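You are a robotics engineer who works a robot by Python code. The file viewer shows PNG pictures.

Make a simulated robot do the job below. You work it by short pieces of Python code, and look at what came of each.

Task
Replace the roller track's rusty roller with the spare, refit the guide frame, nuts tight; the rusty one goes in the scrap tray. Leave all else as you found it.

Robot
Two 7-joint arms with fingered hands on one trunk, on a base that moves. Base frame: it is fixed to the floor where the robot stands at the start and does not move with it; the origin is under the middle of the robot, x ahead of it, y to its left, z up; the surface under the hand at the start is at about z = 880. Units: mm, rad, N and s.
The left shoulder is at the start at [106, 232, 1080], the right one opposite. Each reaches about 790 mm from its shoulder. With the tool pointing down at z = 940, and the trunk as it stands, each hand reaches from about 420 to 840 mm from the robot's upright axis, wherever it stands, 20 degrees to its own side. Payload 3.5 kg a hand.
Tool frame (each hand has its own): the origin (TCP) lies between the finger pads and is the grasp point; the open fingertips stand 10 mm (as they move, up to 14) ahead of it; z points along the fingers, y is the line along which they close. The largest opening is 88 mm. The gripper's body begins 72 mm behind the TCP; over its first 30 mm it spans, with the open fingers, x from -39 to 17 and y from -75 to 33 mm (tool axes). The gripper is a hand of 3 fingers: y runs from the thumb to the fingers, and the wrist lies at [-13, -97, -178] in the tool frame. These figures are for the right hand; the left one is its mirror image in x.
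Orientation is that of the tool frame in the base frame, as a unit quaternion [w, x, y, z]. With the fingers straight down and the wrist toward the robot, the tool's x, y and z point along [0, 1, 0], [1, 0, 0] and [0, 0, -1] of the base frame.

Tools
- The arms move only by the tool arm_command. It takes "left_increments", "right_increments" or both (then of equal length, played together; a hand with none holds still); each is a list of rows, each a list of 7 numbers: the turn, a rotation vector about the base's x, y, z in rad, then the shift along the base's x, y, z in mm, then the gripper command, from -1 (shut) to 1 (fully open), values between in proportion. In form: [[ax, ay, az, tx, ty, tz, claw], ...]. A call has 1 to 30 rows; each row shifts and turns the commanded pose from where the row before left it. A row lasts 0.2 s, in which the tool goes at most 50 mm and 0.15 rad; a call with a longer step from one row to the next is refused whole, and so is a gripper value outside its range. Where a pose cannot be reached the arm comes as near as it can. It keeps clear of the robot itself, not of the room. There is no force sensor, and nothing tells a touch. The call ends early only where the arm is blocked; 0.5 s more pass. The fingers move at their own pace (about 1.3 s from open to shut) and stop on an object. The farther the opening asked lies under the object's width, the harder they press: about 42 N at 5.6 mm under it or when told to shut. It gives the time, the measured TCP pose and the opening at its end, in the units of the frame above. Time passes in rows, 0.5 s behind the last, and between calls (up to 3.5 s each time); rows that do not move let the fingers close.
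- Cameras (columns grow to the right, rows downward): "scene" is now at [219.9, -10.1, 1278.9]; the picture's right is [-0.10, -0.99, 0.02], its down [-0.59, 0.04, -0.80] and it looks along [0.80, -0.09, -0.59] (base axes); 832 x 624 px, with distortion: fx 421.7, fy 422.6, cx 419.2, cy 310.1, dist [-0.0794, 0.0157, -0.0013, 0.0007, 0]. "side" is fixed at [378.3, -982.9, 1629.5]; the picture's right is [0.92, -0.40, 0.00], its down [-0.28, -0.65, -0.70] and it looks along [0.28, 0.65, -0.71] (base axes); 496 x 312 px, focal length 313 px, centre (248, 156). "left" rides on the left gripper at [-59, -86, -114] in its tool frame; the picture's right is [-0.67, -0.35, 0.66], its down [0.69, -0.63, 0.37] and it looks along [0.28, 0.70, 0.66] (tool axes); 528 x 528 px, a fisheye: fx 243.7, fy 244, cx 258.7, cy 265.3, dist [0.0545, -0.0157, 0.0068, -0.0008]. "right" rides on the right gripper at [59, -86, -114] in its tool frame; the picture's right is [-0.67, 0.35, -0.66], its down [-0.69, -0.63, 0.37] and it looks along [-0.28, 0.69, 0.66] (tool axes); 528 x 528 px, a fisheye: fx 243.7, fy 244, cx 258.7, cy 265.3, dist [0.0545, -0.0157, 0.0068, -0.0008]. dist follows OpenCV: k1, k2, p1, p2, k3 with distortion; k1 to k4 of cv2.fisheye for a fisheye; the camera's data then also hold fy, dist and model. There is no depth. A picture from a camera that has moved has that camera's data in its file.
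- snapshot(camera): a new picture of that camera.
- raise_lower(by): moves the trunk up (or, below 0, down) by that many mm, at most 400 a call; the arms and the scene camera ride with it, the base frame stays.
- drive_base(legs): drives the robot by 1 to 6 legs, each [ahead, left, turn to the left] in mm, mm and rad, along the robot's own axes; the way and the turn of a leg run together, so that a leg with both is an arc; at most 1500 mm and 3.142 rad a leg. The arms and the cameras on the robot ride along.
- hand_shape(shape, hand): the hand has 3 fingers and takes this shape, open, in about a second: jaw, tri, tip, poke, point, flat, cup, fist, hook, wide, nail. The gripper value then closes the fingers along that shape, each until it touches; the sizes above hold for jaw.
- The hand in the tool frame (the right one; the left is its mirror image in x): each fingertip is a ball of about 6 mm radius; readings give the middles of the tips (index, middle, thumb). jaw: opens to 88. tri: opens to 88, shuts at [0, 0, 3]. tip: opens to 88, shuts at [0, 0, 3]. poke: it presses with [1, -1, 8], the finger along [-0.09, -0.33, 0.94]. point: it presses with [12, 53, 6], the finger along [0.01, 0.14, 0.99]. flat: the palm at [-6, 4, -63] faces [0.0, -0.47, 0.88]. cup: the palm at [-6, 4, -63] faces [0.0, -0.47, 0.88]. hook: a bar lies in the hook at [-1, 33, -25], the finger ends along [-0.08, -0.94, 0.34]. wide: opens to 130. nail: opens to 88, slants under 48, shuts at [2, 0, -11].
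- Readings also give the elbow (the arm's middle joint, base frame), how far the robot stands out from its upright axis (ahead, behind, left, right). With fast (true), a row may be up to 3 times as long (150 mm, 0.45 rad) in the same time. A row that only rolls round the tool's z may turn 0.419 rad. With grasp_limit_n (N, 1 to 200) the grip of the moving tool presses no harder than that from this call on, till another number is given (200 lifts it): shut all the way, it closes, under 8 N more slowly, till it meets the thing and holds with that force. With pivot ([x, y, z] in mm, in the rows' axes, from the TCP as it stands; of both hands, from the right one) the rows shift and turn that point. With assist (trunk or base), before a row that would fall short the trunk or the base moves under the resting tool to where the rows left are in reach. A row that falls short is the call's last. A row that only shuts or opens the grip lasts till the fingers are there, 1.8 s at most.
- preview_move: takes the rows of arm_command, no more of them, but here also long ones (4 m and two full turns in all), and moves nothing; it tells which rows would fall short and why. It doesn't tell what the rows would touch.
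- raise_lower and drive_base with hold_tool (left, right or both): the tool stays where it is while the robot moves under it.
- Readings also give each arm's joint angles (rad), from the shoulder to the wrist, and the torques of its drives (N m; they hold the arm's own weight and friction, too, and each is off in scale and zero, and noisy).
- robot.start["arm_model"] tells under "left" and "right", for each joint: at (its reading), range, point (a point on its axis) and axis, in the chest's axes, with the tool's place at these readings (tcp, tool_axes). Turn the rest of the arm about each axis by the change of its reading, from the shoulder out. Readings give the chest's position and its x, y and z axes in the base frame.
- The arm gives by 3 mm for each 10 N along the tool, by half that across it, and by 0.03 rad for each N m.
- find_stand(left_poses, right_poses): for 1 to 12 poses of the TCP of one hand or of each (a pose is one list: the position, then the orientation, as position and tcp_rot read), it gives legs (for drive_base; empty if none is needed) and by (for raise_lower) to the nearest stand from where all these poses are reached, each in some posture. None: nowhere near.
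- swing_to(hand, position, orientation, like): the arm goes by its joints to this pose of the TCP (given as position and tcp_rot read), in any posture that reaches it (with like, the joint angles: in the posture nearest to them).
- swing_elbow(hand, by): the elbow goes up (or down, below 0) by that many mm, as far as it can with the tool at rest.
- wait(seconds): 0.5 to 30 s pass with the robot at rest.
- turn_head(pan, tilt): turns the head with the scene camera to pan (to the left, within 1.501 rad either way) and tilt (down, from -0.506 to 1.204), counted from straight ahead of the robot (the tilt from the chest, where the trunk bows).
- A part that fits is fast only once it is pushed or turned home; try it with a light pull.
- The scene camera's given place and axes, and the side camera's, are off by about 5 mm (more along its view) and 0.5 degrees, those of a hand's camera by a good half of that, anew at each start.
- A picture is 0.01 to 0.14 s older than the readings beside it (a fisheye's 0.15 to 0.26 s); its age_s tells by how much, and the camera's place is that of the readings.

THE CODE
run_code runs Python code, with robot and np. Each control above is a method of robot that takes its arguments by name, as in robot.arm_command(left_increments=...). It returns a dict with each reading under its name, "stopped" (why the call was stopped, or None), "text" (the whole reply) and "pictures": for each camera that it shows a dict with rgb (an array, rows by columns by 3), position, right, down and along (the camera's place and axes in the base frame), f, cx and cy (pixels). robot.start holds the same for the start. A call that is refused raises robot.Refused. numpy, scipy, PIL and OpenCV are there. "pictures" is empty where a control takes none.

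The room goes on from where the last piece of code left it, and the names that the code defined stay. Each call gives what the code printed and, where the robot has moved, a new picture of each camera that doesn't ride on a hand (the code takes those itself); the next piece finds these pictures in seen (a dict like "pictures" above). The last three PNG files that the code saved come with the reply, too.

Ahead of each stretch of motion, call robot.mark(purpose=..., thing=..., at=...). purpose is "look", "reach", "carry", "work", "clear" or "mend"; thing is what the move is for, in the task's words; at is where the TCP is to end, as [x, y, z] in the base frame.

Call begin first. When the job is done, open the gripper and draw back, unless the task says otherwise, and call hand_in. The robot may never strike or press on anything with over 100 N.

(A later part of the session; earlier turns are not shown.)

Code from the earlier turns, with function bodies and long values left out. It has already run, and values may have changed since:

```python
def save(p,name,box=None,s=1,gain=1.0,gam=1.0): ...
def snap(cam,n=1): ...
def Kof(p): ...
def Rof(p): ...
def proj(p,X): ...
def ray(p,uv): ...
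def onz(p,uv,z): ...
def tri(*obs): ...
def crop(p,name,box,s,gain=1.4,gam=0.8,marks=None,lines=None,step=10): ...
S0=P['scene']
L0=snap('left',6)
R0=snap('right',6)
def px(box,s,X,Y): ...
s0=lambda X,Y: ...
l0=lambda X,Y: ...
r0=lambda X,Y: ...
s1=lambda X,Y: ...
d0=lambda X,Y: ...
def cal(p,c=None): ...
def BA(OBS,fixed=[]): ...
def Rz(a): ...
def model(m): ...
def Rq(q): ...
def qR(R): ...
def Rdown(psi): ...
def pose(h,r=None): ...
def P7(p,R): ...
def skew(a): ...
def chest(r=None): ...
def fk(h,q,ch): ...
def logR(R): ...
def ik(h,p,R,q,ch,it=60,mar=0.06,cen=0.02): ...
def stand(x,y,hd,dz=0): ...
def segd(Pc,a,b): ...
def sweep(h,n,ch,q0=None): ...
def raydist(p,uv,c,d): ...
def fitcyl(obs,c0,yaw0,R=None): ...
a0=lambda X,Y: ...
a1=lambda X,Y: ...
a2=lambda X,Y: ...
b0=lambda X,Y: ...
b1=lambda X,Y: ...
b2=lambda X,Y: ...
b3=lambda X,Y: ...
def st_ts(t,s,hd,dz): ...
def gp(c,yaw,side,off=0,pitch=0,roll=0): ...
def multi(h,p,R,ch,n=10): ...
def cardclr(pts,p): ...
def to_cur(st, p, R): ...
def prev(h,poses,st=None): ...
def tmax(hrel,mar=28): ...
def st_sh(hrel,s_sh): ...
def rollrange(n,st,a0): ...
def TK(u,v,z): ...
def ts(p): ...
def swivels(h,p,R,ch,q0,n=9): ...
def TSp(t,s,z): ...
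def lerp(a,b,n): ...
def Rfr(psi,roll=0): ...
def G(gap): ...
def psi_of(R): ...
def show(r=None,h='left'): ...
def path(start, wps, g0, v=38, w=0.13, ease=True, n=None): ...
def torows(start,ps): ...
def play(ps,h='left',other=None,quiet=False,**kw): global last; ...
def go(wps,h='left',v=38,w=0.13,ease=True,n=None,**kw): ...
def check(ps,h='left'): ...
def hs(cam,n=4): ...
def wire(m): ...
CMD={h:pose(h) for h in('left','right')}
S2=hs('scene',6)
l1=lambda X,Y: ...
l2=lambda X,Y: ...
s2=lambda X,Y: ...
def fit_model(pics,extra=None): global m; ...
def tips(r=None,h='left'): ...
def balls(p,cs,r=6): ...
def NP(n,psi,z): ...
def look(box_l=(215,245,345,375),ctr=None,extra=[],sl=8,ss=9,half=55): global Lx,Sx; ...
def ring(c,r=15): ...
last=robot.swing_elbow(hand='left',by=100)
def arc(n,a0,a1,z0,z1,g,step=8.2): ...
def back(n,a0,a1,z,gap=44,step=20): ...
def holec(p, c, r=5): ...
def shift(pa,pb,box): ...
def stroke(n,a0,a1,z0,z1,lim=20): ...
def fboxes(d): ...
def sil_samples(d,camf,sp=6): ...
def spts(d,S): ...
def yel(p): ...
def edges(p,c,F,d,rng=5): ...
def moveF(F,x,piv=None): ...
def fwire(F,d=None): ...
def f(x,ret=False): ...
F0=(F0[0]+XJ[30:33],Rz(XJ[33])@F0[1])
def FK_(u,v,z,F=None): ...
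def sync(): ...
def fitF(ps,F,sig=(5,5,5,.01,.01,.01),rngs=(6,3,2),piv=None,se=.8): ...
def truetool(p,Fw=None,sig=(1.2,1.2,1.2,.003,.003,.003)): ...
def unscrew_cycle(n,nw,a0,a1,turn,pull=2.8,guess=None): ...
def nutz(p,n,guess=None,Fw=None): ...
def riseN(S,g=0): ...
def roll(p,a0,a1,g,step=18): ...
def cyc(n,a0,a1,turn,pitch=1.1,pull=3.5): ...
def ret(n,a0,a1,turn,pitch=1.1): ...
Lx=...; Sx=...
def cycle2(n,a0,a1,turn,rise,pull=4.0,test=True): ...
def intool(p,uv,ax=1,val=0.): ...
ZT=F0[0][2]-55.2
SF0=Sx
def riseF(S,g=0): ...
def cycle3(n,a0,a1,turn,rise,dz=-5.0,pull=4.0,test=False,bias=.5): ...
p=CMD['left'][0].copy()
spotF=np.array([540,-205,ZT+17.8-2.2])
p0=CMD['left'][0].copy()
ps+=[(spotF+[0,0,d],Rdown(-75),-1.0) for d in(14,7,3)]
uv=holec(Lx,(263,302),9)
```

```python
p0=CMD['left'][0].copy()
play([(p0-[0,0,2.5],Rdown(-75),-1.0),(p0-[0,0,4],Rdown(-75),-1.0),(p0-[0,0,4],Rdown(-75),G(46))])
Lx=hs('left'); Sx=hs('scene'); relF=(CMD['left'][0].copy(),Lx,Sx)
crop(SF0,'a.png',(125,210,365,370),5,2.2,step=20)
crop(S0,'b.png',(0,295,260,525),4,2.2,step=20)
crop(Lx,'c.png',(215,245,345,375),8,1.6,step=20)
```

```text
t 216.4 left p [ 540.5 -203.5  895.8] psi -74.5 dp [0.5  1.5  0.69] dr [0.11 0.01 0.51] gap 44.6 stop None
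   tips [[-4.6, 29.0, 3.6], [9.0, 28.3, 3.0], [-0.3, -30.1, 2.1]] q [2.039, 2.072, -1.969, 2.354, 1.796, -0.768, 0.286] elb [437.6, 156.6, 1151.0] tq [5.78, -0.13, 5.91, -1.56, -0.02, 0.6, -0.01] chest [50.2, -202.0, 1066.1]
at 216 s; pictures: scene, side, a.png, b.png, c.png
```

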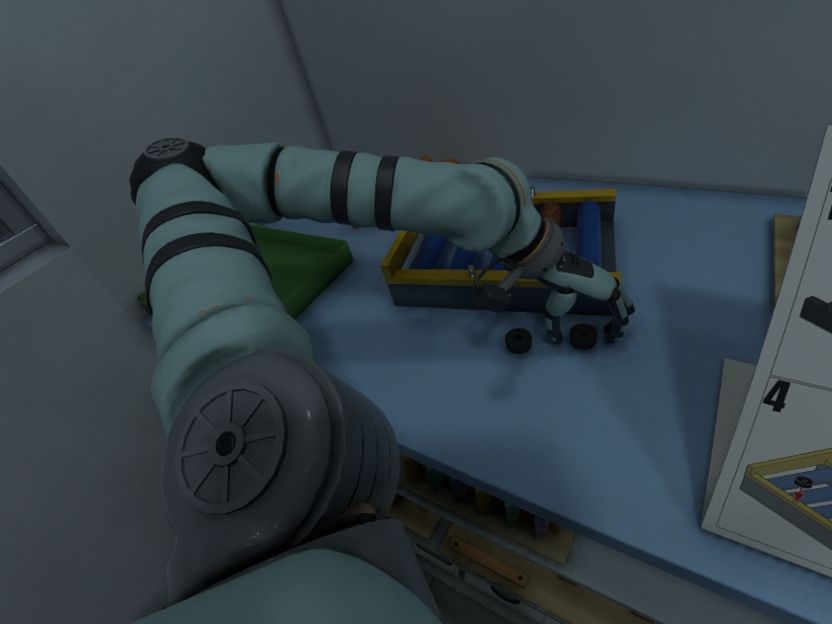

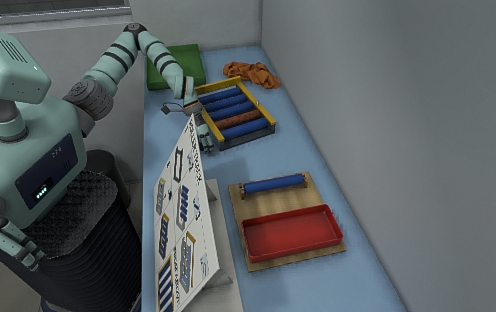

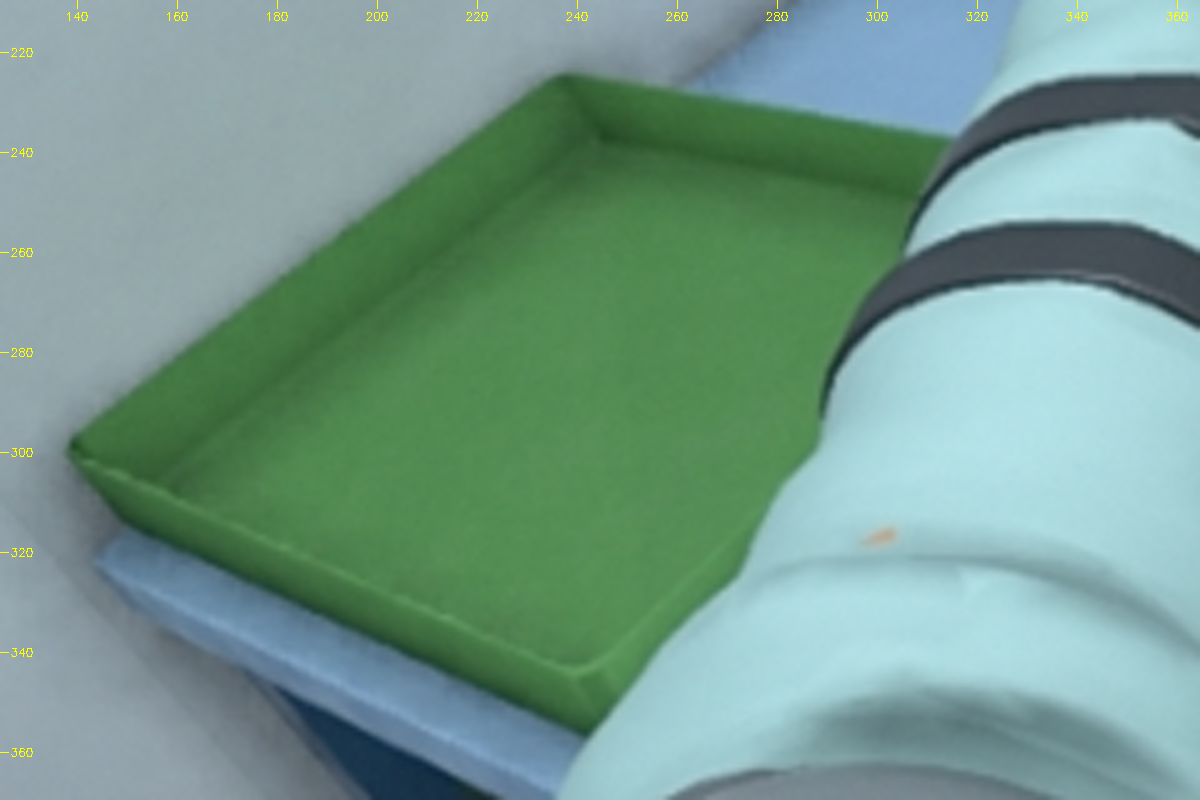

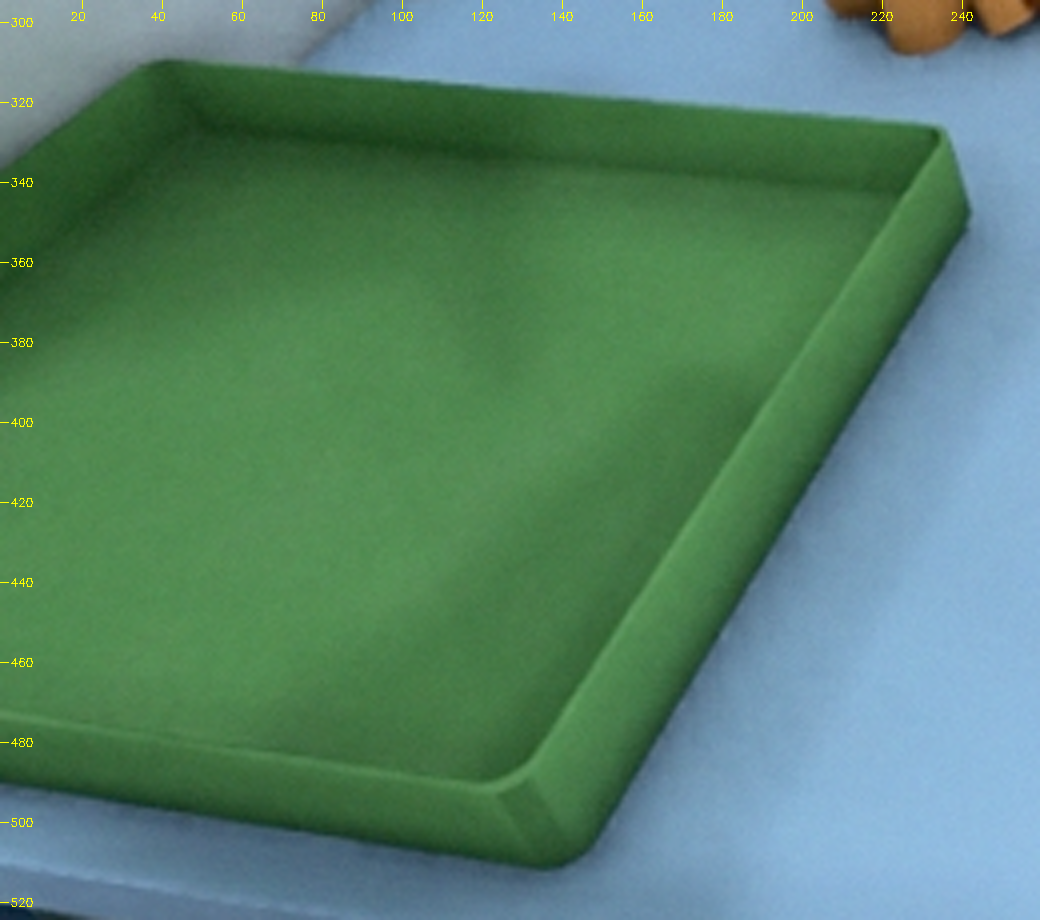

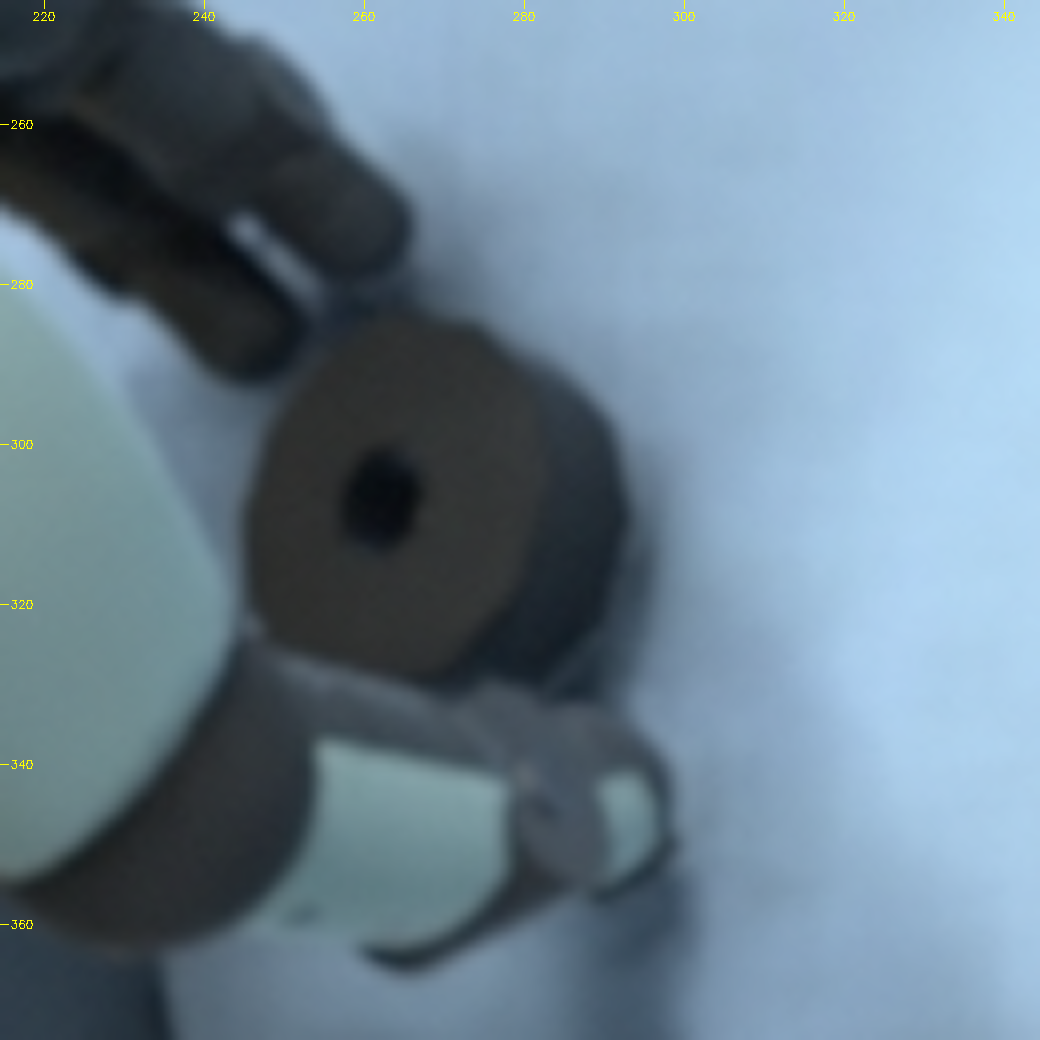

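```python
cS0,cL0,cR0,cSF,cS2=[cal(p) for p in(S0,L0,R0,SF0,S2)]
g1=lambda X,Y:(cSF,px((125,210),5,X,Y)); g0=lambda X,Y:(cS0,px((0,295),4,X,Y)); gl=lambda X,Y:(cL0,px((180,255),5,X,Y))
cor=dict(FL=[g1(565,74),g0(160,61),gl(73,447)],FR=[g0(940,128),gl(625,72),(cS2,(346,241))],NR=[g1(580,672),g0(512,783),gl(925,815)],NL=[g1(70,448),gl(150,1000)])
for k,o in cor.items(): X,e=tri(*o); print(k,ts(X),e)
yawF=np.degrees(np.arctan2(F0[1][1,0],F0[1][0,0]))
RE=Rfr(yawF-90,-10); EG=FK_(0,143.6,14)-RE@[1,0,0]+F0[1]@[0,-.5,0]
print('tips in frame coords',[(F0[1].T@(EG+RE@v-F0[0])).round(1) for v in([-5,10,3.5],[9,10,3],[0,-11,2.5])])
RT=Rfr(-10.2,-10); ET=TSp(372,428,923+10+14)
p0=CMD['left'][0]
pa=path(CMD['left'],[(p0+[0,0,30],Rdown(-75),G(46)),(p0+[5,20,85],Rdown(-78),G(44)),(EG+[-40,-60,55],Rfr(yawF-88,-8),G(38)),(EG+[0,0,40],RE,G(36)),(EG+[0,0,22],RE,G(36))],G(46),v=34)+[(EG+[0,0,d],RE,G(36)) for d in(12,4,0)]
pc=[(EG+[0,0,25],RE,-1),(EG+[0,0,55],RE,-1)]+[(*x,-1) for x in lerp((EG+[0,0,55],RE),(ET+[0,0,50],RT),8)]+[(ET,RT,-1)]
print(len(pa),check(pa)); print(prev('left',[x[:2] for x in pa[1::2]+pc]))
q=np.array(last['left_joint angles']); ch=chest()
for x in pa+pc:
    q,e,pt=ik('left',x[0],x[1],q,ch,30,cen=.003); print(ts(x[0]),'elbow',ts(pt[3]),'wrist',ts(pt[5]),q,round(e,1))
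```

```text
FL [636. 615. 919.] [array([-0.7,  0.1]), array([-0.9,  0.2]), array([ 0.4, -1. ])]
FR [635. 305. 920.] [array([0.4, 0.5]), array([-0.4, -0.7]), array([-0.6,  0.3])]
NR [390. 304. 921.] [array([-0.1, -0.1]), array([-1.2,  0.6]), array([ 0.4, -0.8])]
NL [392. 617. 919.] [array([-1., -0.]), array([ 0.5, -0.6])]
tips in frame coords [array([ -6. , 132.6,  12.3]), array([  8. , 132.7,  12.8]), array([ -1. , 153.5,   9.6])]
17 None
([12, 13, 14, 15, 16, 17, 18, 19], 'row 12: joint 2, 5 at its end (1 is at the shoulder); short by 15.0 mm')
[ 568. -106.  906.] elbow [ 404.  232. 1150.] wrist [ 538.  -13. 1084.] [ 2.05  2.06 -1.95  2.34  1.84 -0.8   0.27] 0.0
[ 568. -104.  930.] elbow [ 398.  236. 1149.] wrist [ 538.  -11. 1108.] [ 2.08  2.09 -1.89  2.33  1.95 -0.89  0.26] 0.0
[569. -93. 960.] elbow [ 387.  243. 1145.] wrist [ 542.    1. 1138.] [ 2.13  2.14 -1.82  2.3   2.13 -1.03  0.19] 0.0
[572. -75. 981.] elbow [ 375.  249. 1140.] wrist [ 548.   21. 1159.] [ 2.16  2.19 -1.78  2.25  2.26 -1.13  0.1 ] 0.0
[582. -45. 985.] elbow [ 357.  258. 1131.] wrist [ 558.   55. 1160.] [ 2.17  2.26 -1.79  2.18  2.36 -1.19 -0.05] 0.0
[592. -14. 989.] elbow [ 343.  264. 1123.] wrist [ 568.   89. 1162.] [ 2.18  2.32 -1.8   2.1   2.46 -1.26 -0.18] 0.0
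[601.  16. 993.] elbow [ 334.  268. 1117.] wrist [ 578.  124. 1163.] [ 2.19  2.35 -1.82  2.01  2.55 -1.34 -0.3 ] 0.0
[611.  46. 996.] elbow [ 329.  269. 1113.] wrist [ 589.  158. 1165.] [ 2.2   2.38 -1.83  1.9   2.64 -1.42 -0.4 ] 0.0
[ 621.   77. 1000.] elbow [ 328.  270. 1111.] wrist [ 599.  192. 1166.] [ 2.22  2.38 -1.84  1.78  2.72 -1.52 -0.49] 0.0
[ 630.  107. 1004.] elbow [ 332.  269. 1108.] wrist [ 610.  226. 1167.] [ 2.25  2.38 -1.87  1.65  2.8  -1.63 -0.55] 0.0
[ 642.  137. 1000.] elbow [ 346.  266. 1085.] wrist [ 623.  258. 1161.] [ 2.48  2.38 -2.    1.49  2.8  -1.81 -0.53] 0.0
[655. 165. 993.] elbow [ 364.  258. 1066.] wrist [ 637.  290. 1153.] [ 2.71  2.39 -2.11  1.31  2.8  -2.01 -0.51] 0.0
[661. 181. 983.] elbow [ 374.  253. 1060.] wrist [ 644.  307. 1141.] [ 2.81  2.38 -2.17  1.2   2.8  -2.08 -0.54] 0.0
[661. 181. 972.] elbow [ 370.  255. 1061.] wrist [ 644.  307. 1130.] [ 2.77  2.39 -2.2   1.21  2.8  -2.02 -0.6 ] 0.0
[661. 181. 962.] elbow [ 367.  256. 1061.] wrist [ 644.  307. 1120.] [ 2.74  2.39 -2.22  1.22  2.8  -1.98 -0.65] 0.0
[661. 181. 954.] elbow [ 366.  257. 1062.] wrist [ 644.  307. 1112.] [ 2.72  2.39 -2.24  1.22  2.8  -1.94 -0.69] 0.0
[661. 181. 950.] elbow [ 365.  257. 1062.] wrist [ 644.  307. 1108.] [ 2.71  2.39 -2.25  1.22  2.8  -1.92 -0.71] 0.0
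[661. 181. 975.] elbow [ 371.  254. 1061.] wrist [ 644.  307. 1133.] [ 2.78  2.39 -2.19  1.21  2.8  -2.04 -0.58] 0.0
[ 661.  181. 1005.] elbow [ 382.  248. 1058.] wrist [ 643.  306. 1163.] [ 2.91  2.38 -2.14  1.19  2.8  -2.2  -0.41] 1.6
[ 625.  212. 1004.] elbow [ 328.  269. 1057.] wrist [ 587.  333. 1162.] [ 2.57  2.5  -1.89  1.35  2.78 -2.04 -0.41] 0.0
[ 589.  243. 1003.] elbow [ 302.  276. 1085.] wrist [ 563.  358. 1171.] [ 2.3   2.51 -1.79  1.33  2.8  -1.91 -0.47] 38.6
[ 553.  274. 1002.] elbow [ 298.  277. 1091.] wrist [ 543.  397. 1182.] [ 2.27  2.51 -1.72  1.19  2.8  -2.   -0.39] 82.6
[ 517.  305. 1001.] elbow [ 302.  276. 1086.] wrist [ 505.  451. 1190.] [ 2.34  2.51 -1.61  0.97  2.8  -2.25 -0.25] 118.7
[ 480.  335. 1000.] elbow [ 323.  271. 1058.] wrist [ 447.  490. 1195.] [ 2.67  2.51 -1.26  0.85  2.63 -2.8   0.19] 130.1
[444. 366. 999.] elbow [ 311.  274. 1066.] wrist [ 390.  524. 1184.] [ 2.61  2.51 -1.02  0.71  2.39 -2.8   0.1 ] 137.3
[408. 397. 998.] elbow [ 299.  276. 1068.] wrist [ 329.  543. 1172.] [ 2.59  2.51 -0.68  0.64  2.02 -2.8   0.02] 133.1
[372. 428. 997.] elbow [ 299.  275. 1057.] wrist [ 273.  543. 1159.] [ 2.67  2.51 -0.37  0.74  1.61 -2.8  -0.05] 113.3
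[372. 428. 947.] elbow [ 320.  267. 1030.] wrist [ 261.  540. 1095.] [ 2.91  2.51 -0.24  0.84  1.25 -2.8  -0.28] 108.2
at 216 s; pictures: scene, side
```

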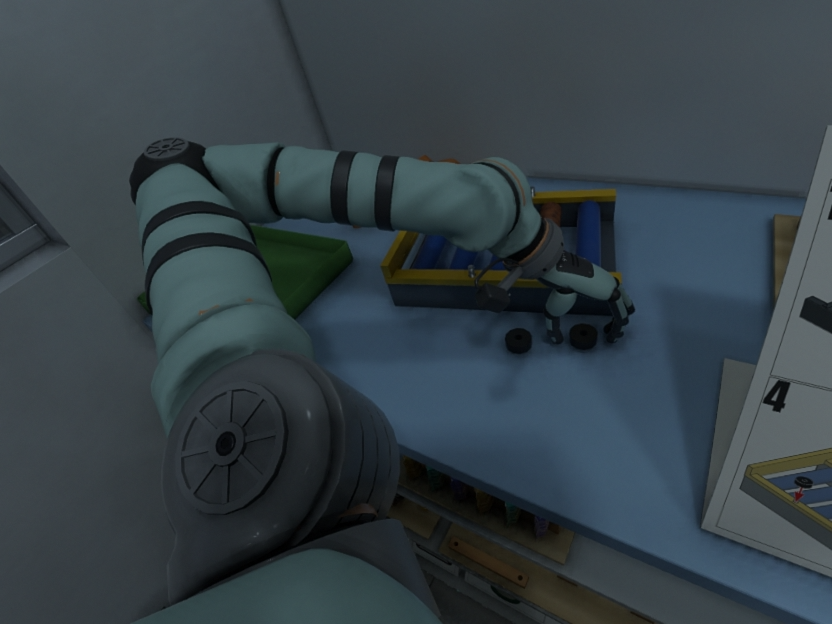

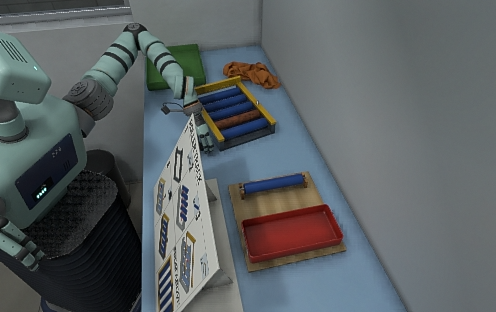

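```python
hovE=EG+[0,0,62]
qg,e,pt=ik('left',hovE,RE,[-0.3,1.4,0.8,1.3,2.6,-2.0,-0.2],ch,100); print(qg,e,ts(pt[3]))
for q_,pt_ in swivels('left',hovE,RE,ch,qg): print(ts(pt_[3]),q_)
A=(np.array([555,-150,1015.]),Rdown(-78))
q=np.array(last['left_joint angles'])
for x in lerp(CMD['left'],A,5): q,e,pt=ik('left',*x,q,ch,30,cen=.003)
qA=q; print('A',qA,e)
for f_ in np.linspace(0,1,11):
    t,R,pt,_=fk('left',qA+(qg-qA)*f_,ch); print(t.round(),'z axis',R[:,2],'elb',pt[3].round(),round(cardclr(pt,t)))
q=qg
for x in [(EG,RE,0)]+pc:
    q,e,pt=ik('left',x[0],x[1],q,ch,30,cen=.003); print(ts(x[0]),'elbow',ts(pt[3]),'wrist',ts(pt[5]),q,round(e,1))
```

```text
[ 0.05  1.37  1.01  1.19  2.8  -2.46 -0.1 ] 8.75616079792945 [ 408.  246. 1016.]
A [ 2.18  2.24 -1.68  2.19  2.41 -1.31  0.1 ] 0.004450672629682645
[ 555. -150. 1015.] z axis [ 0.  0. -1.] elb [ 401.  188. 1136.] 178
[ 580. -144. 1040.] z axis [ 0.09  0.11 -0.99] elb [ 414.  172. 1161.] 191
[ 598. -149. 1063.] z axis [ 0.16  0.18 -0.97] elb [ 431.  154. 1174.] 191
[ 611. -159. 1080.] z axis [ 0.2   0.21 -0.96] elb [ 450.  136. 1177.] 185
[ 623. -167. 1090.] z axis [ 0.22  0.2  -0.95] elb [ 468.  120. 1168.] 183
[ 635. -167. 1093.] z axis [ 0.21  0.17 -0.96] elb [ 483.  110. 1151.] 190
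[ 650. -156. 1090.] z axis [ 0.17  0.12 -0.98] elb [ 492.  107. 1126.] 209
[ 666. -128. 1079.] z axis [ 0.12  0.05 -0.99] elb [ 495.  112. 1096.] 243
[ 682.  -83. 1060.] z axis [ 0.07 -0.02 -1.  ] elb [ 488.  125. 1066.] 279
[ 691.  -20. 1036.] z axis [ 0.03 -0.1  -0.99] elb [ 472.  145. 1038.] 283
[ 686.   59. 1010.] z axis [ 0.02 -0.17 -0.99] elb [ 445.  170. 1016.] 287
[661. 181. 950.] elbow [397. 243. 975.] wrist [ 644.  307. 1108.] [ 0.05  1.23  0.98  1.24  2.7  -2.41 -0.2 ] 0.0
[661. 181. 975.] elbow [397. 249. 998.] wrist [ 644.  307. 1133.] [ 0.01  1.3   0.98  1.22  2.75 -2.38 -0.2 ] 0.0
[ 661.  181. 1005.] elbow [ 398.  253. 1023.] wrist [ 644.  305. 1162.] [-0.04  1.38  1.    1.19  2.8  -2.35 -0.2 ] 3.8
[ 625.  212. 1004.] elbow [ 356.  272. 1003.] wrist [ 587.  333. 1162.] [-0.23  1.26  1.24  1.35  2.74 -2.32 -0.08] 0.0
[ 589.  243. 1003.] elbow [315. 283. 987.] wrist [ 531.  356. 1161.] [-0.35  1.14  1.42  1.47  2.68 -2.3   0.01] 0.0
[ 553.  274. 1002.] elbow [275. 288. 976.] wrist [ 477.  376. 1160.] [-0.46  1.03  1.55  1.56  2.63 -2.27  0.07] 0.0
[ 517.  305. 1001.] elbow [238. 289. 968.] wrist [ 425.  393. 1159.] [-0.53  0.93  1.66  1.62  2.58 -2.26  0.13] 0.0
[ 480.  335. 1000.] elbow [205. 286. 962.] wrist [ 376.  407. 1158.] [-0.59  0.83  1.76  1.65  2.53 -2.25  0.17] 0.0
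[444. 366. 999.] elbow [177. 280. 958.] wrist [ 329.  419. 1157.] [-0.63  0.75  1.84  1.66  2.48 -2.24  0.2 ] 0.0
[408. 397. 998.] elbow [154. 274. 955.] wrist [ 286.  431. 1156.] [-0.67  0.68  1.92  1.65  2.41 -2.23  0.22] 0.0
[372. 428. 997.] elbow [136. 268. 954.] wrist [ 246.  441. 1155.] [-0.69  0.63  1.99  1.61  2.33 -2.22  0.23] 0.0
[372. 428. 947.] elbow [140. 251. 917.] wrist [ 246.  441. 1105.] [-0.58  0.55  1.94  1.65  2.23 -2.2   0.14] 0.0
at 216 s; pictures: none, as the robot has not moved
```

```python
RH=Rfr(yawF-84,-10); hovE=EG+[0,0,52]
qg,e,pt=ik('left',hovE,RH,[-0.1,1.4,1.0,1.2,2.7,-2.3,-0.2],ch,100); print(qg,e,ts(pt[3]))
sw=swivels('left',hovE,RH,ch,qg)
for q_,pt_ in sw: print(ts(pt_[3]),q_)
qg=min(sw,key=lambda x:abs(x[1][3][2]-1050))[0]
A=(np.array([545,-192,985.]),Rdown(-76))
q=np.array(last['left_joint angles'])
for x in lerp(CMD['left'],A,5): q,e,pt=ik('left',*x,q,ch,30,cen=.003)
for f_ in np.linspace(0,1,11):
    t,R,pt,_=fk('left',q+(qg-q)*f_,ch); print(t.round(),'elb',pt[3].round(),round(cardclr(pt,t)))
```

```text
[-0.17  1.37  1.05  1.26  2.71 -2.17 -0.24] 0.05816890586639706 [ 381.  263. 1024.]
[423. 226. 978.] [ 0.24  1.23  1.1   1.28  2.8  -2.74  0.26]
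[417. 232. 982.] [ 0.19  1.25  1.09  1.28  2.76 -2.64  0.17]
[406. 242. 993.] [ 0.09  1.28  1.07  1.27  2.71 -2.48  0.02]
[ 393.  253. 1007.] [-0.03  1.32  1.06  1.27  2.7  -2.32 -0.11]
[ 381.  263. 1025.] [-0.17  1.37  1.05  1.26  2.71 -2.16 -0.24]
[ 370.  271. 1045.] [-0.33  1.42  1.06  1.26  2.75 -2.03 -0.36]
[ 361.  275. 1065.] [-0.48  1.46  1.08  1.25  2.8  -1.92 -0.46]
[ 545. -192.  985.] elb [ 424.  170. 1147.] 145
[ 573. -186.  999.] elb [ 435.  155. 1164.] 163
[ 594. -190. 1010.] elb [ 449.  139. 1171.] 167
[ 609. -196. 1017.] elb [ 465.  125. 1167.] 166
[ 622. -200. 1020.] elb [ 478.  115. 1154.] 171
[ 635. -196. 1020.] elb [ 487.  112. 1134.] 186
[ 649. -179. 1016.] elb [ 489.  117. 1109.] 213
[ 666. -145. 1010.] elb [ 483.  130. 1084.] 249
[ 680.  -93. 1003.] elb [ 468.  150. 1063.] 285
[688. -23. 999.] elb [ 444.  174. 1049.] 289
[ 683.   61. 1002.] elb [ 412.  201. 1045.] 294
at 216 s; pictures: none, as the robot has not moved
```

```python
robot.mark(purpose='reach',thing="guide frame's end stop",at=[float(x) for x in EG])
p0=CMD['left'][0].copy()
go([(p0+[0,0,30],Rdown(-75),G(46)),(*A,G(36))],v=30)
last=robot.swing_to(hand='left',position=[float(x) for x in hovE],orientation=[float(x) for x in qR(RH)],like=[float(x) for x in qg])
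CMD['left']=(hovE,RH); show()
RT=Rfr(-10.2,-10); ET=TSp(368,428,920+10+14)
pc=[(EG+[0,0,25],RE),(EG,RE),(EG+[0,0,25],RE),(EG+[0,0,42],RE)]+lerp((EG+[0,0,42],RE),(ET+[0,0,60],RT),8)+[(ET,RT)]
print(prev('left',pc))
Lx=hs('left'); Sx=hs('scene')
crop(cal(Lx),'a.png',(0,0,528,528),2,1.3,step=50,lines=fwire(F0))
t,R,i=truetool(Lx,sig=(3,3,3,.004,.004,.004)); print(t,Lx['tool'][0],i['n'],i['med'])
```

```text
t 218.0 left p [ 544.5 -188.4  984.8] psi -75.5 dp [-0.5  3.6 -0.2] dr [0.11 0.01 0.48] gap 34.4 stop None
   tips [[-5.6, 22.9, 4.3], [9.9, 23.8, 3.5], [0.3, -22.9, 3.1]] q [2.218, 2.164, -1.796, 2.286, 2.197, -1.155, 0.257] elb [418.2, 172.4, 1141.4] tq [4.25, -2.44, 5.62, -2.63, -0.05, 0.63, 0.01] chest [50.0, -201.8, 1066.6]
t 222.5 left p [ 682.6   62.6 1001.9] psi -80.9 dp [-0.33  1.55  0.19] dr [-0.02  0.1  -0.26] gap 35.8 stop None
   tips [[-5.2, 24.0, 3.0], [9.9, 23.8, 3.5], [0.3, -23.9, 3.4]] q [-0.314, 1.407, 1.075, 1.262, 2.759, -2.063, -0.335] elb [413.5, 201.0, 1043.1] tq [0.26, 11.87, 5.73, 1.23, 0.35, 0.67, 0.06] chest [49.9, -201.6, 1064.9]
([], '')
[ 681.79   65.01 1003.14] [ 682.6   62.6 1001.9] [156] 0.2055216098233024
at 222 s; pictures: scene, side, a.png
```

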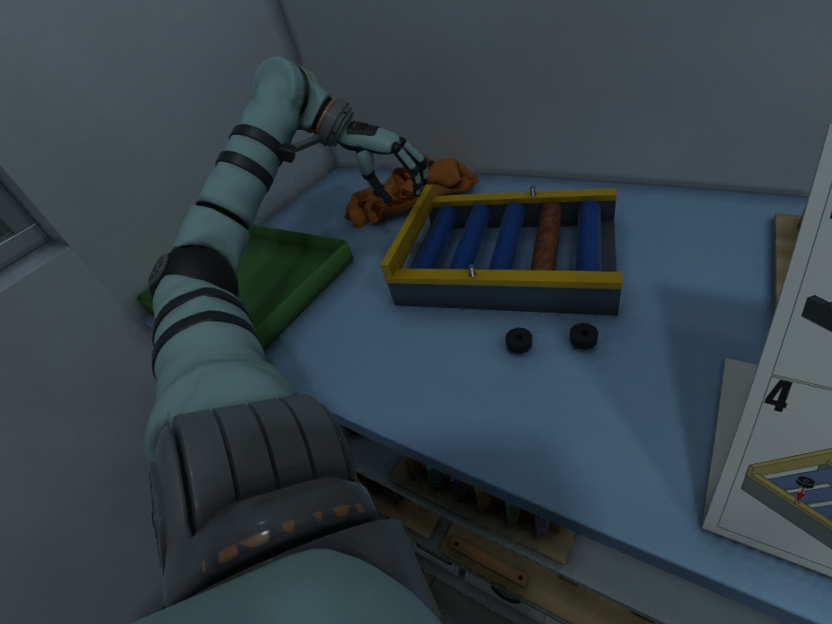

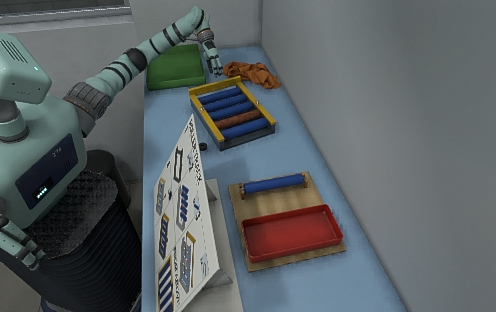

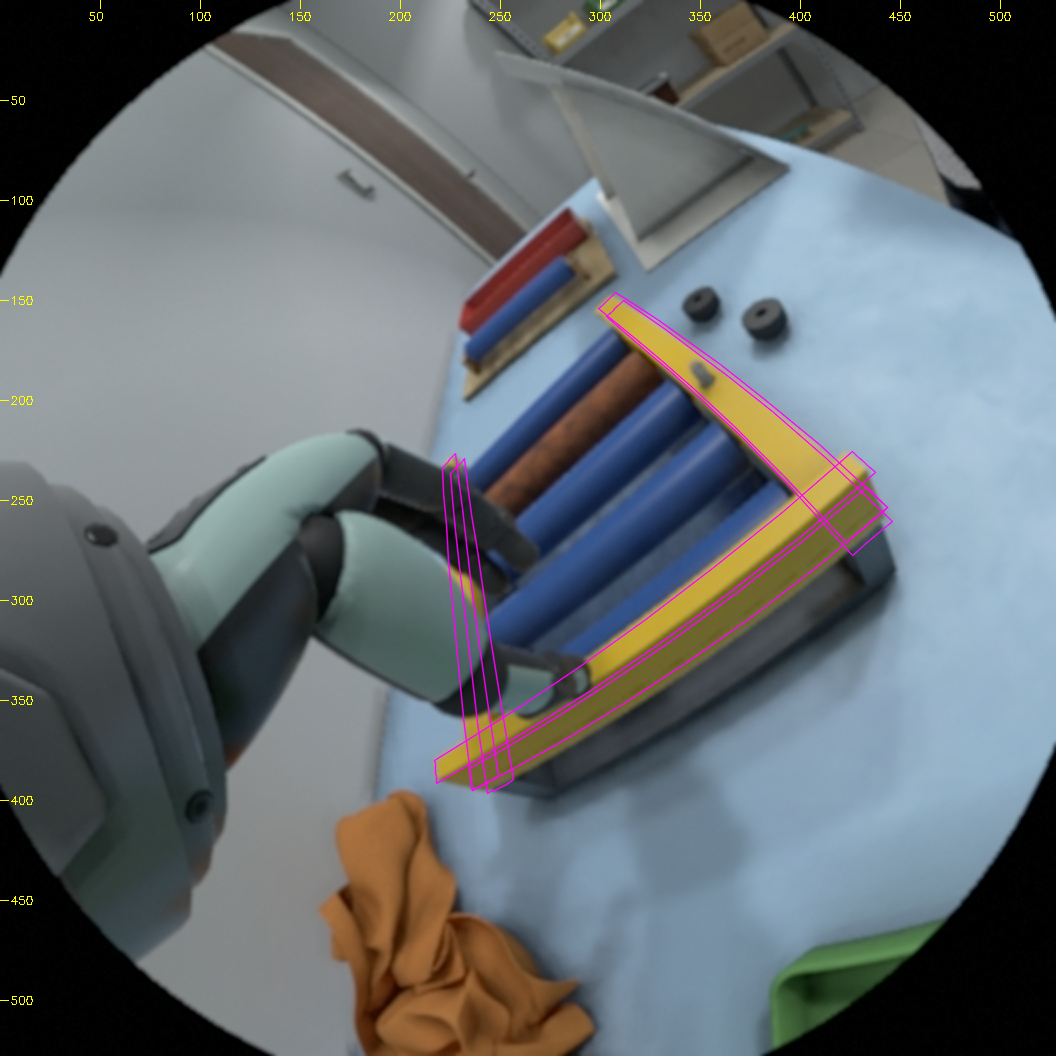

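```python
LH0,SH0=Lx,Sx
CMD['left']=(hovE+[-.5,2.2,.6],RH)
play([(EG+[0,0,44],Rfr(yawF-86.5,-10),G(36)),(EG+[0,0,30],RE,G(36)),(EG+[0,0,16],RE,G(36)),(EG+[0,0,6],RE,G(36)),(EG,RE,G(36))])
Lx=hs('left'); Sx=hs('scene')
t,R,i=truetool(Lx,sig=(3,3,3,.004,.004,.004)); print(t,Lx['tool'][0],EG,i['n'],i['med'])
print('tips in frame coords',[(F0[1].T@(t+R@v-F0[0])).round(1) for v in np.array(last['left_fingertips'])])
crop(cal(Lx),'a.png',(130,100,470,440),3,1.3,step=50,lines=fwire(F0))
crop(cal(Sx),'b.png',(340,160,480,300),7,2.0,step=20)
crop(SH0,'c.png',(440,175,580,295),8,2.0,step=20)
```

```text
t 223.7 left p [682.6  57.5 950. ] psi -86.9 dp [-0.33 -3.55  0.29] dr [ 0.    0.38 -0.27] gap 35.8 stop None
   tips [[-5.2, 24.0, 3.0], [9.9, 23.8, 3.5], [0.3, -23.9, 3.4]] q [-0.25, 1.354, 0.916, 1.246, 2.756, -2.047, -0.501] elb [412.5, 194.9, 1022.1] tq [1.37, 12.86, 5.91, 0.97, 0.43, 0.62, 0.0] chest [50.4, -201.5, 1066.8]
[682.26  58.13 956.2 ] [682.6  57.5 950. ] [682.93  61.05 949.71] [119] 0.3583218604874002
tips in frame coords [array([ -7.2, 116.1,  21.7]), array([  7.9, 116.1,  21.1]), array([ -1.4, 163.2,  13. ])]
at 224 s; pictures: scene, side, a.png, b.png, c.png
```

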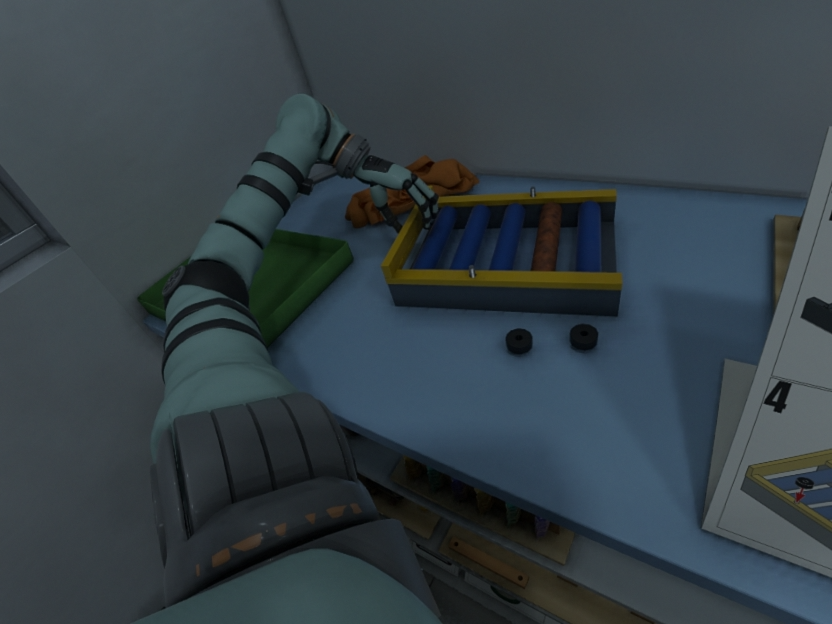

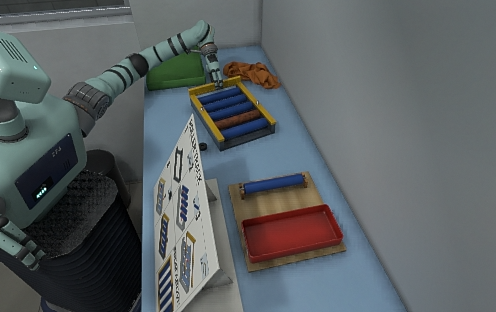

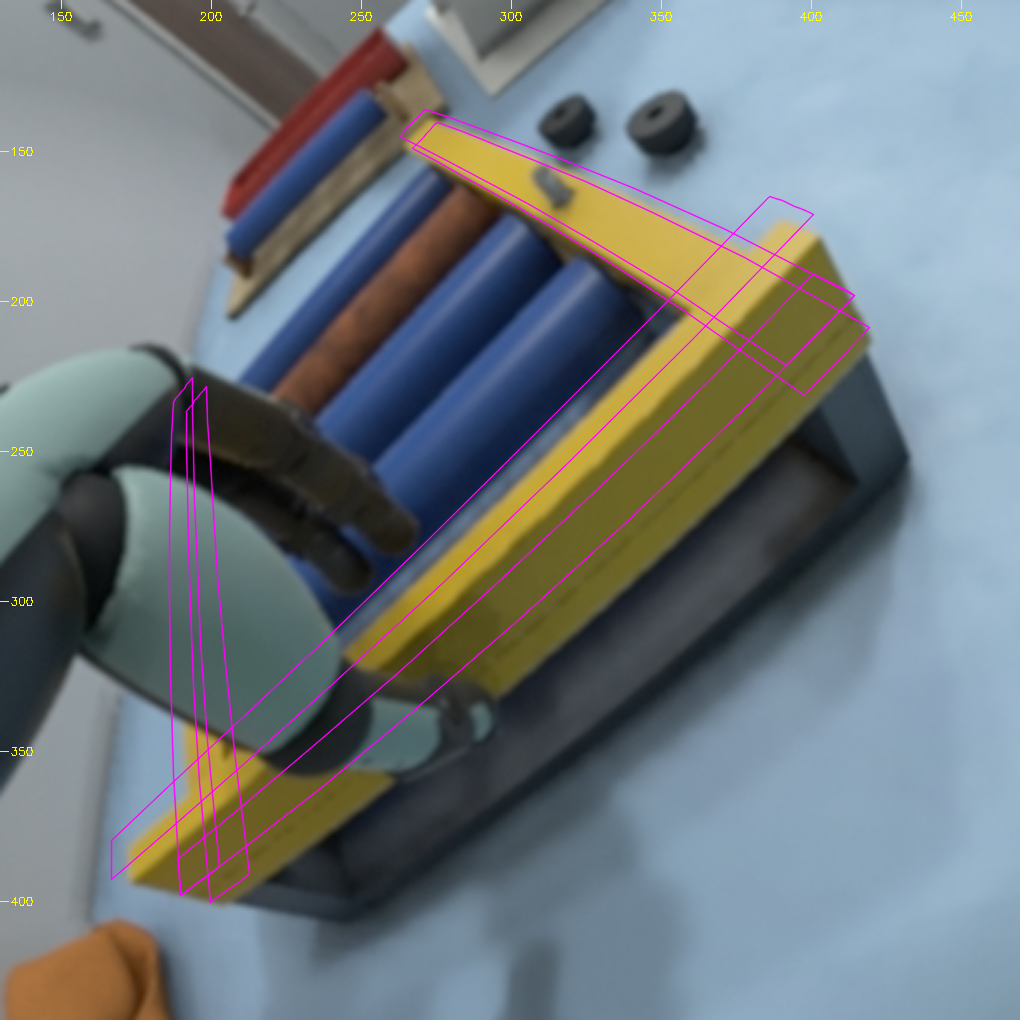

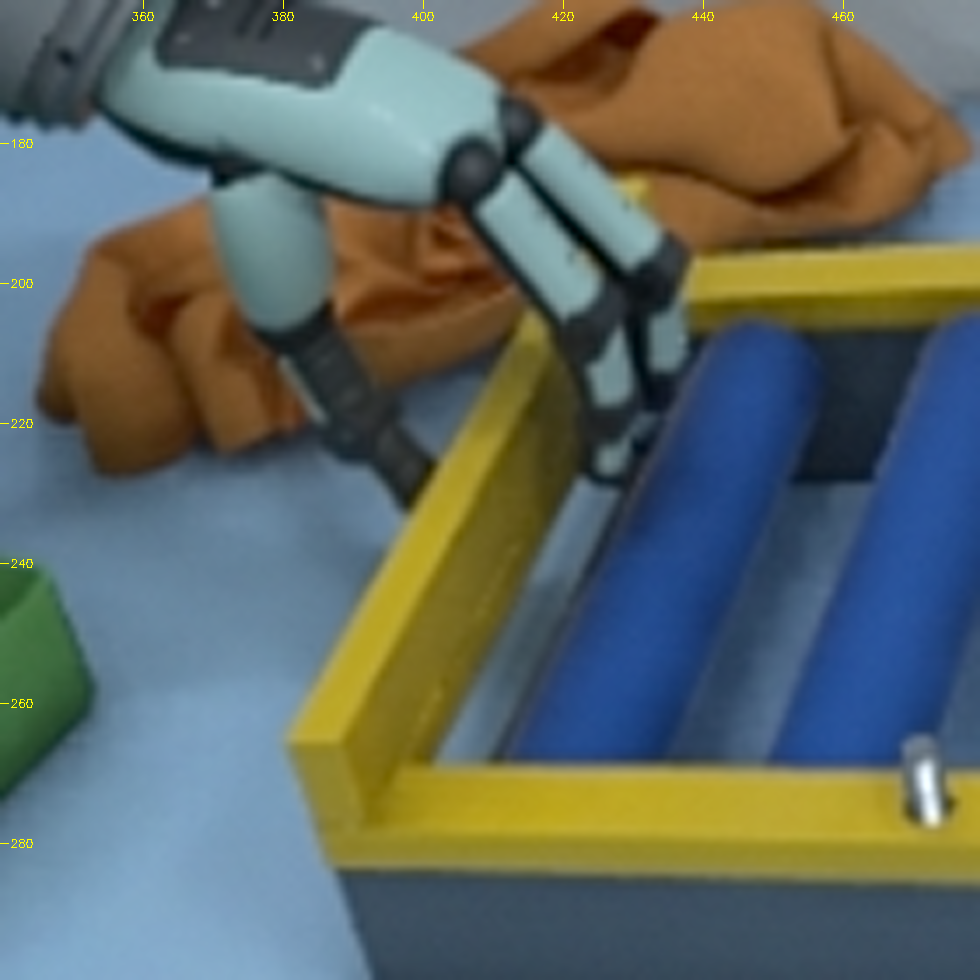

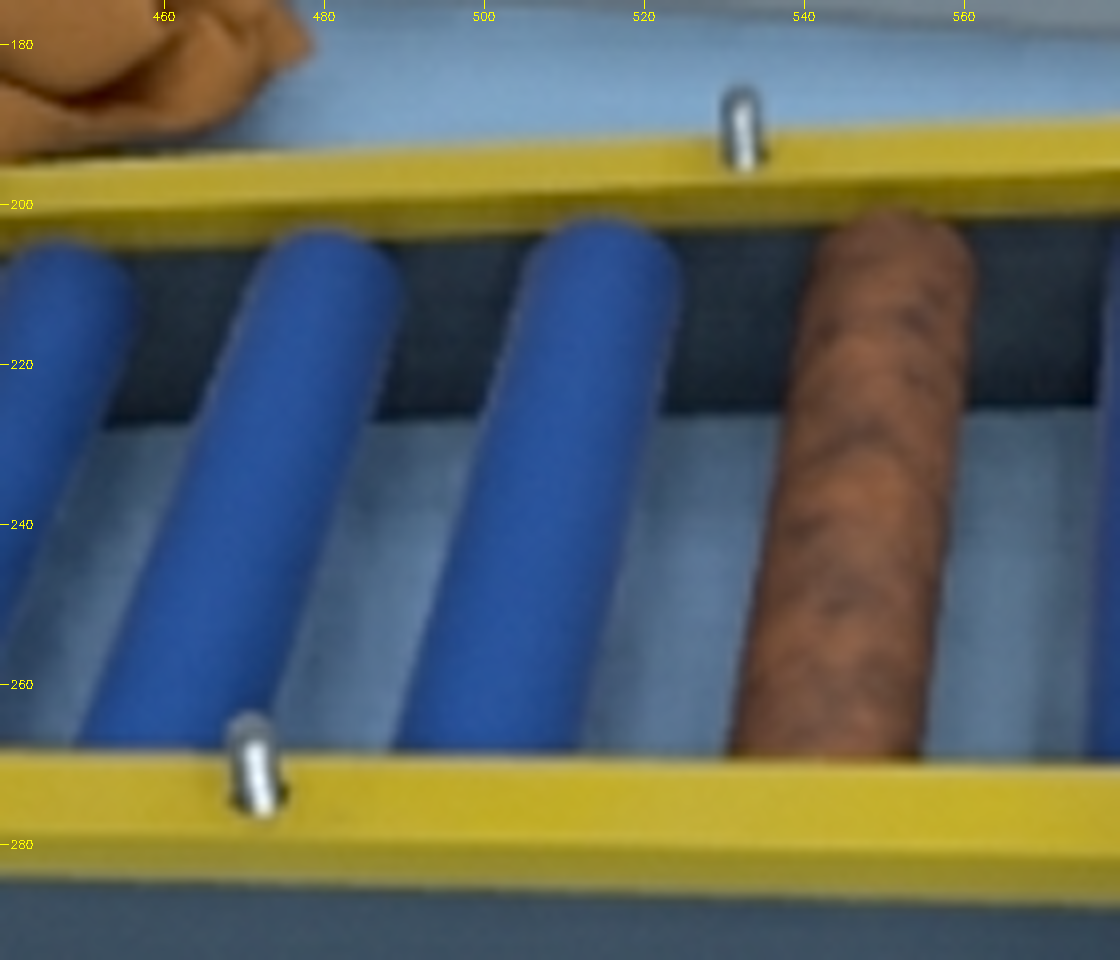

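```python
r_=robot.snapshot(camera='left'); print(r_['text'][:300], r_['pictures']['left']['age_s'], r_.keys())
La_=hs('left'); print(shift(Lx,La_,(300,150,420,260)), La_['position'],Lx['position'])
last=robot.wait(seconds=0.5); show()
Lb_=hs('left'); print(shift(Lx,Lb_,(300,150,420,260)), Lb_['position'])
t,R,i=truetool(Lb_,sig=(3,3,3,.004,.004,.004)); print(t,Lb_['tool'][0],EG,i['n'],i['med'])
crop(cal(Lb_),'a.png',(130,100,470,440),3,1.3,step=50,lines=fwire(F0))
```

```text
taken 0.242 dict_keys(['stopped', 'text', 'taken', 'pictures'])
[-0.  0.] [ 619.5  158.5 1047.7] [ 619.5  158.5 1047.7]
t 224.2 left p [682.6  57.6 950.1] psi -86.7 dp [-0.33 -3.45  0.39] dr [ 0.    0.39 -0.16] gap 35.8 stop None
   tips [[-5.2, 24.0, 3.0], [9.9, 23.8, 3.5], [0.3, -23.9, 3.4]] q [-0.25, 1.354, 0.916, 1.246, 2.754, -2.047, -0.499] elb [412.5, 194.9, 1022.1] tq [1.28, 13.41, 5.6, 1.3, 0.39, 0.61, 0.03] chest [50.4, -201.5, 1066.9]
[-3.71 -4.14] [ 619.4  158.6 1047.8]
[682.08  58.53 951.69] [682.6  57.6 950.1] [682.93  61.05 949.71] [114] 0.4193810605938436
at 224 s; pictures: scene, side, a.png
```

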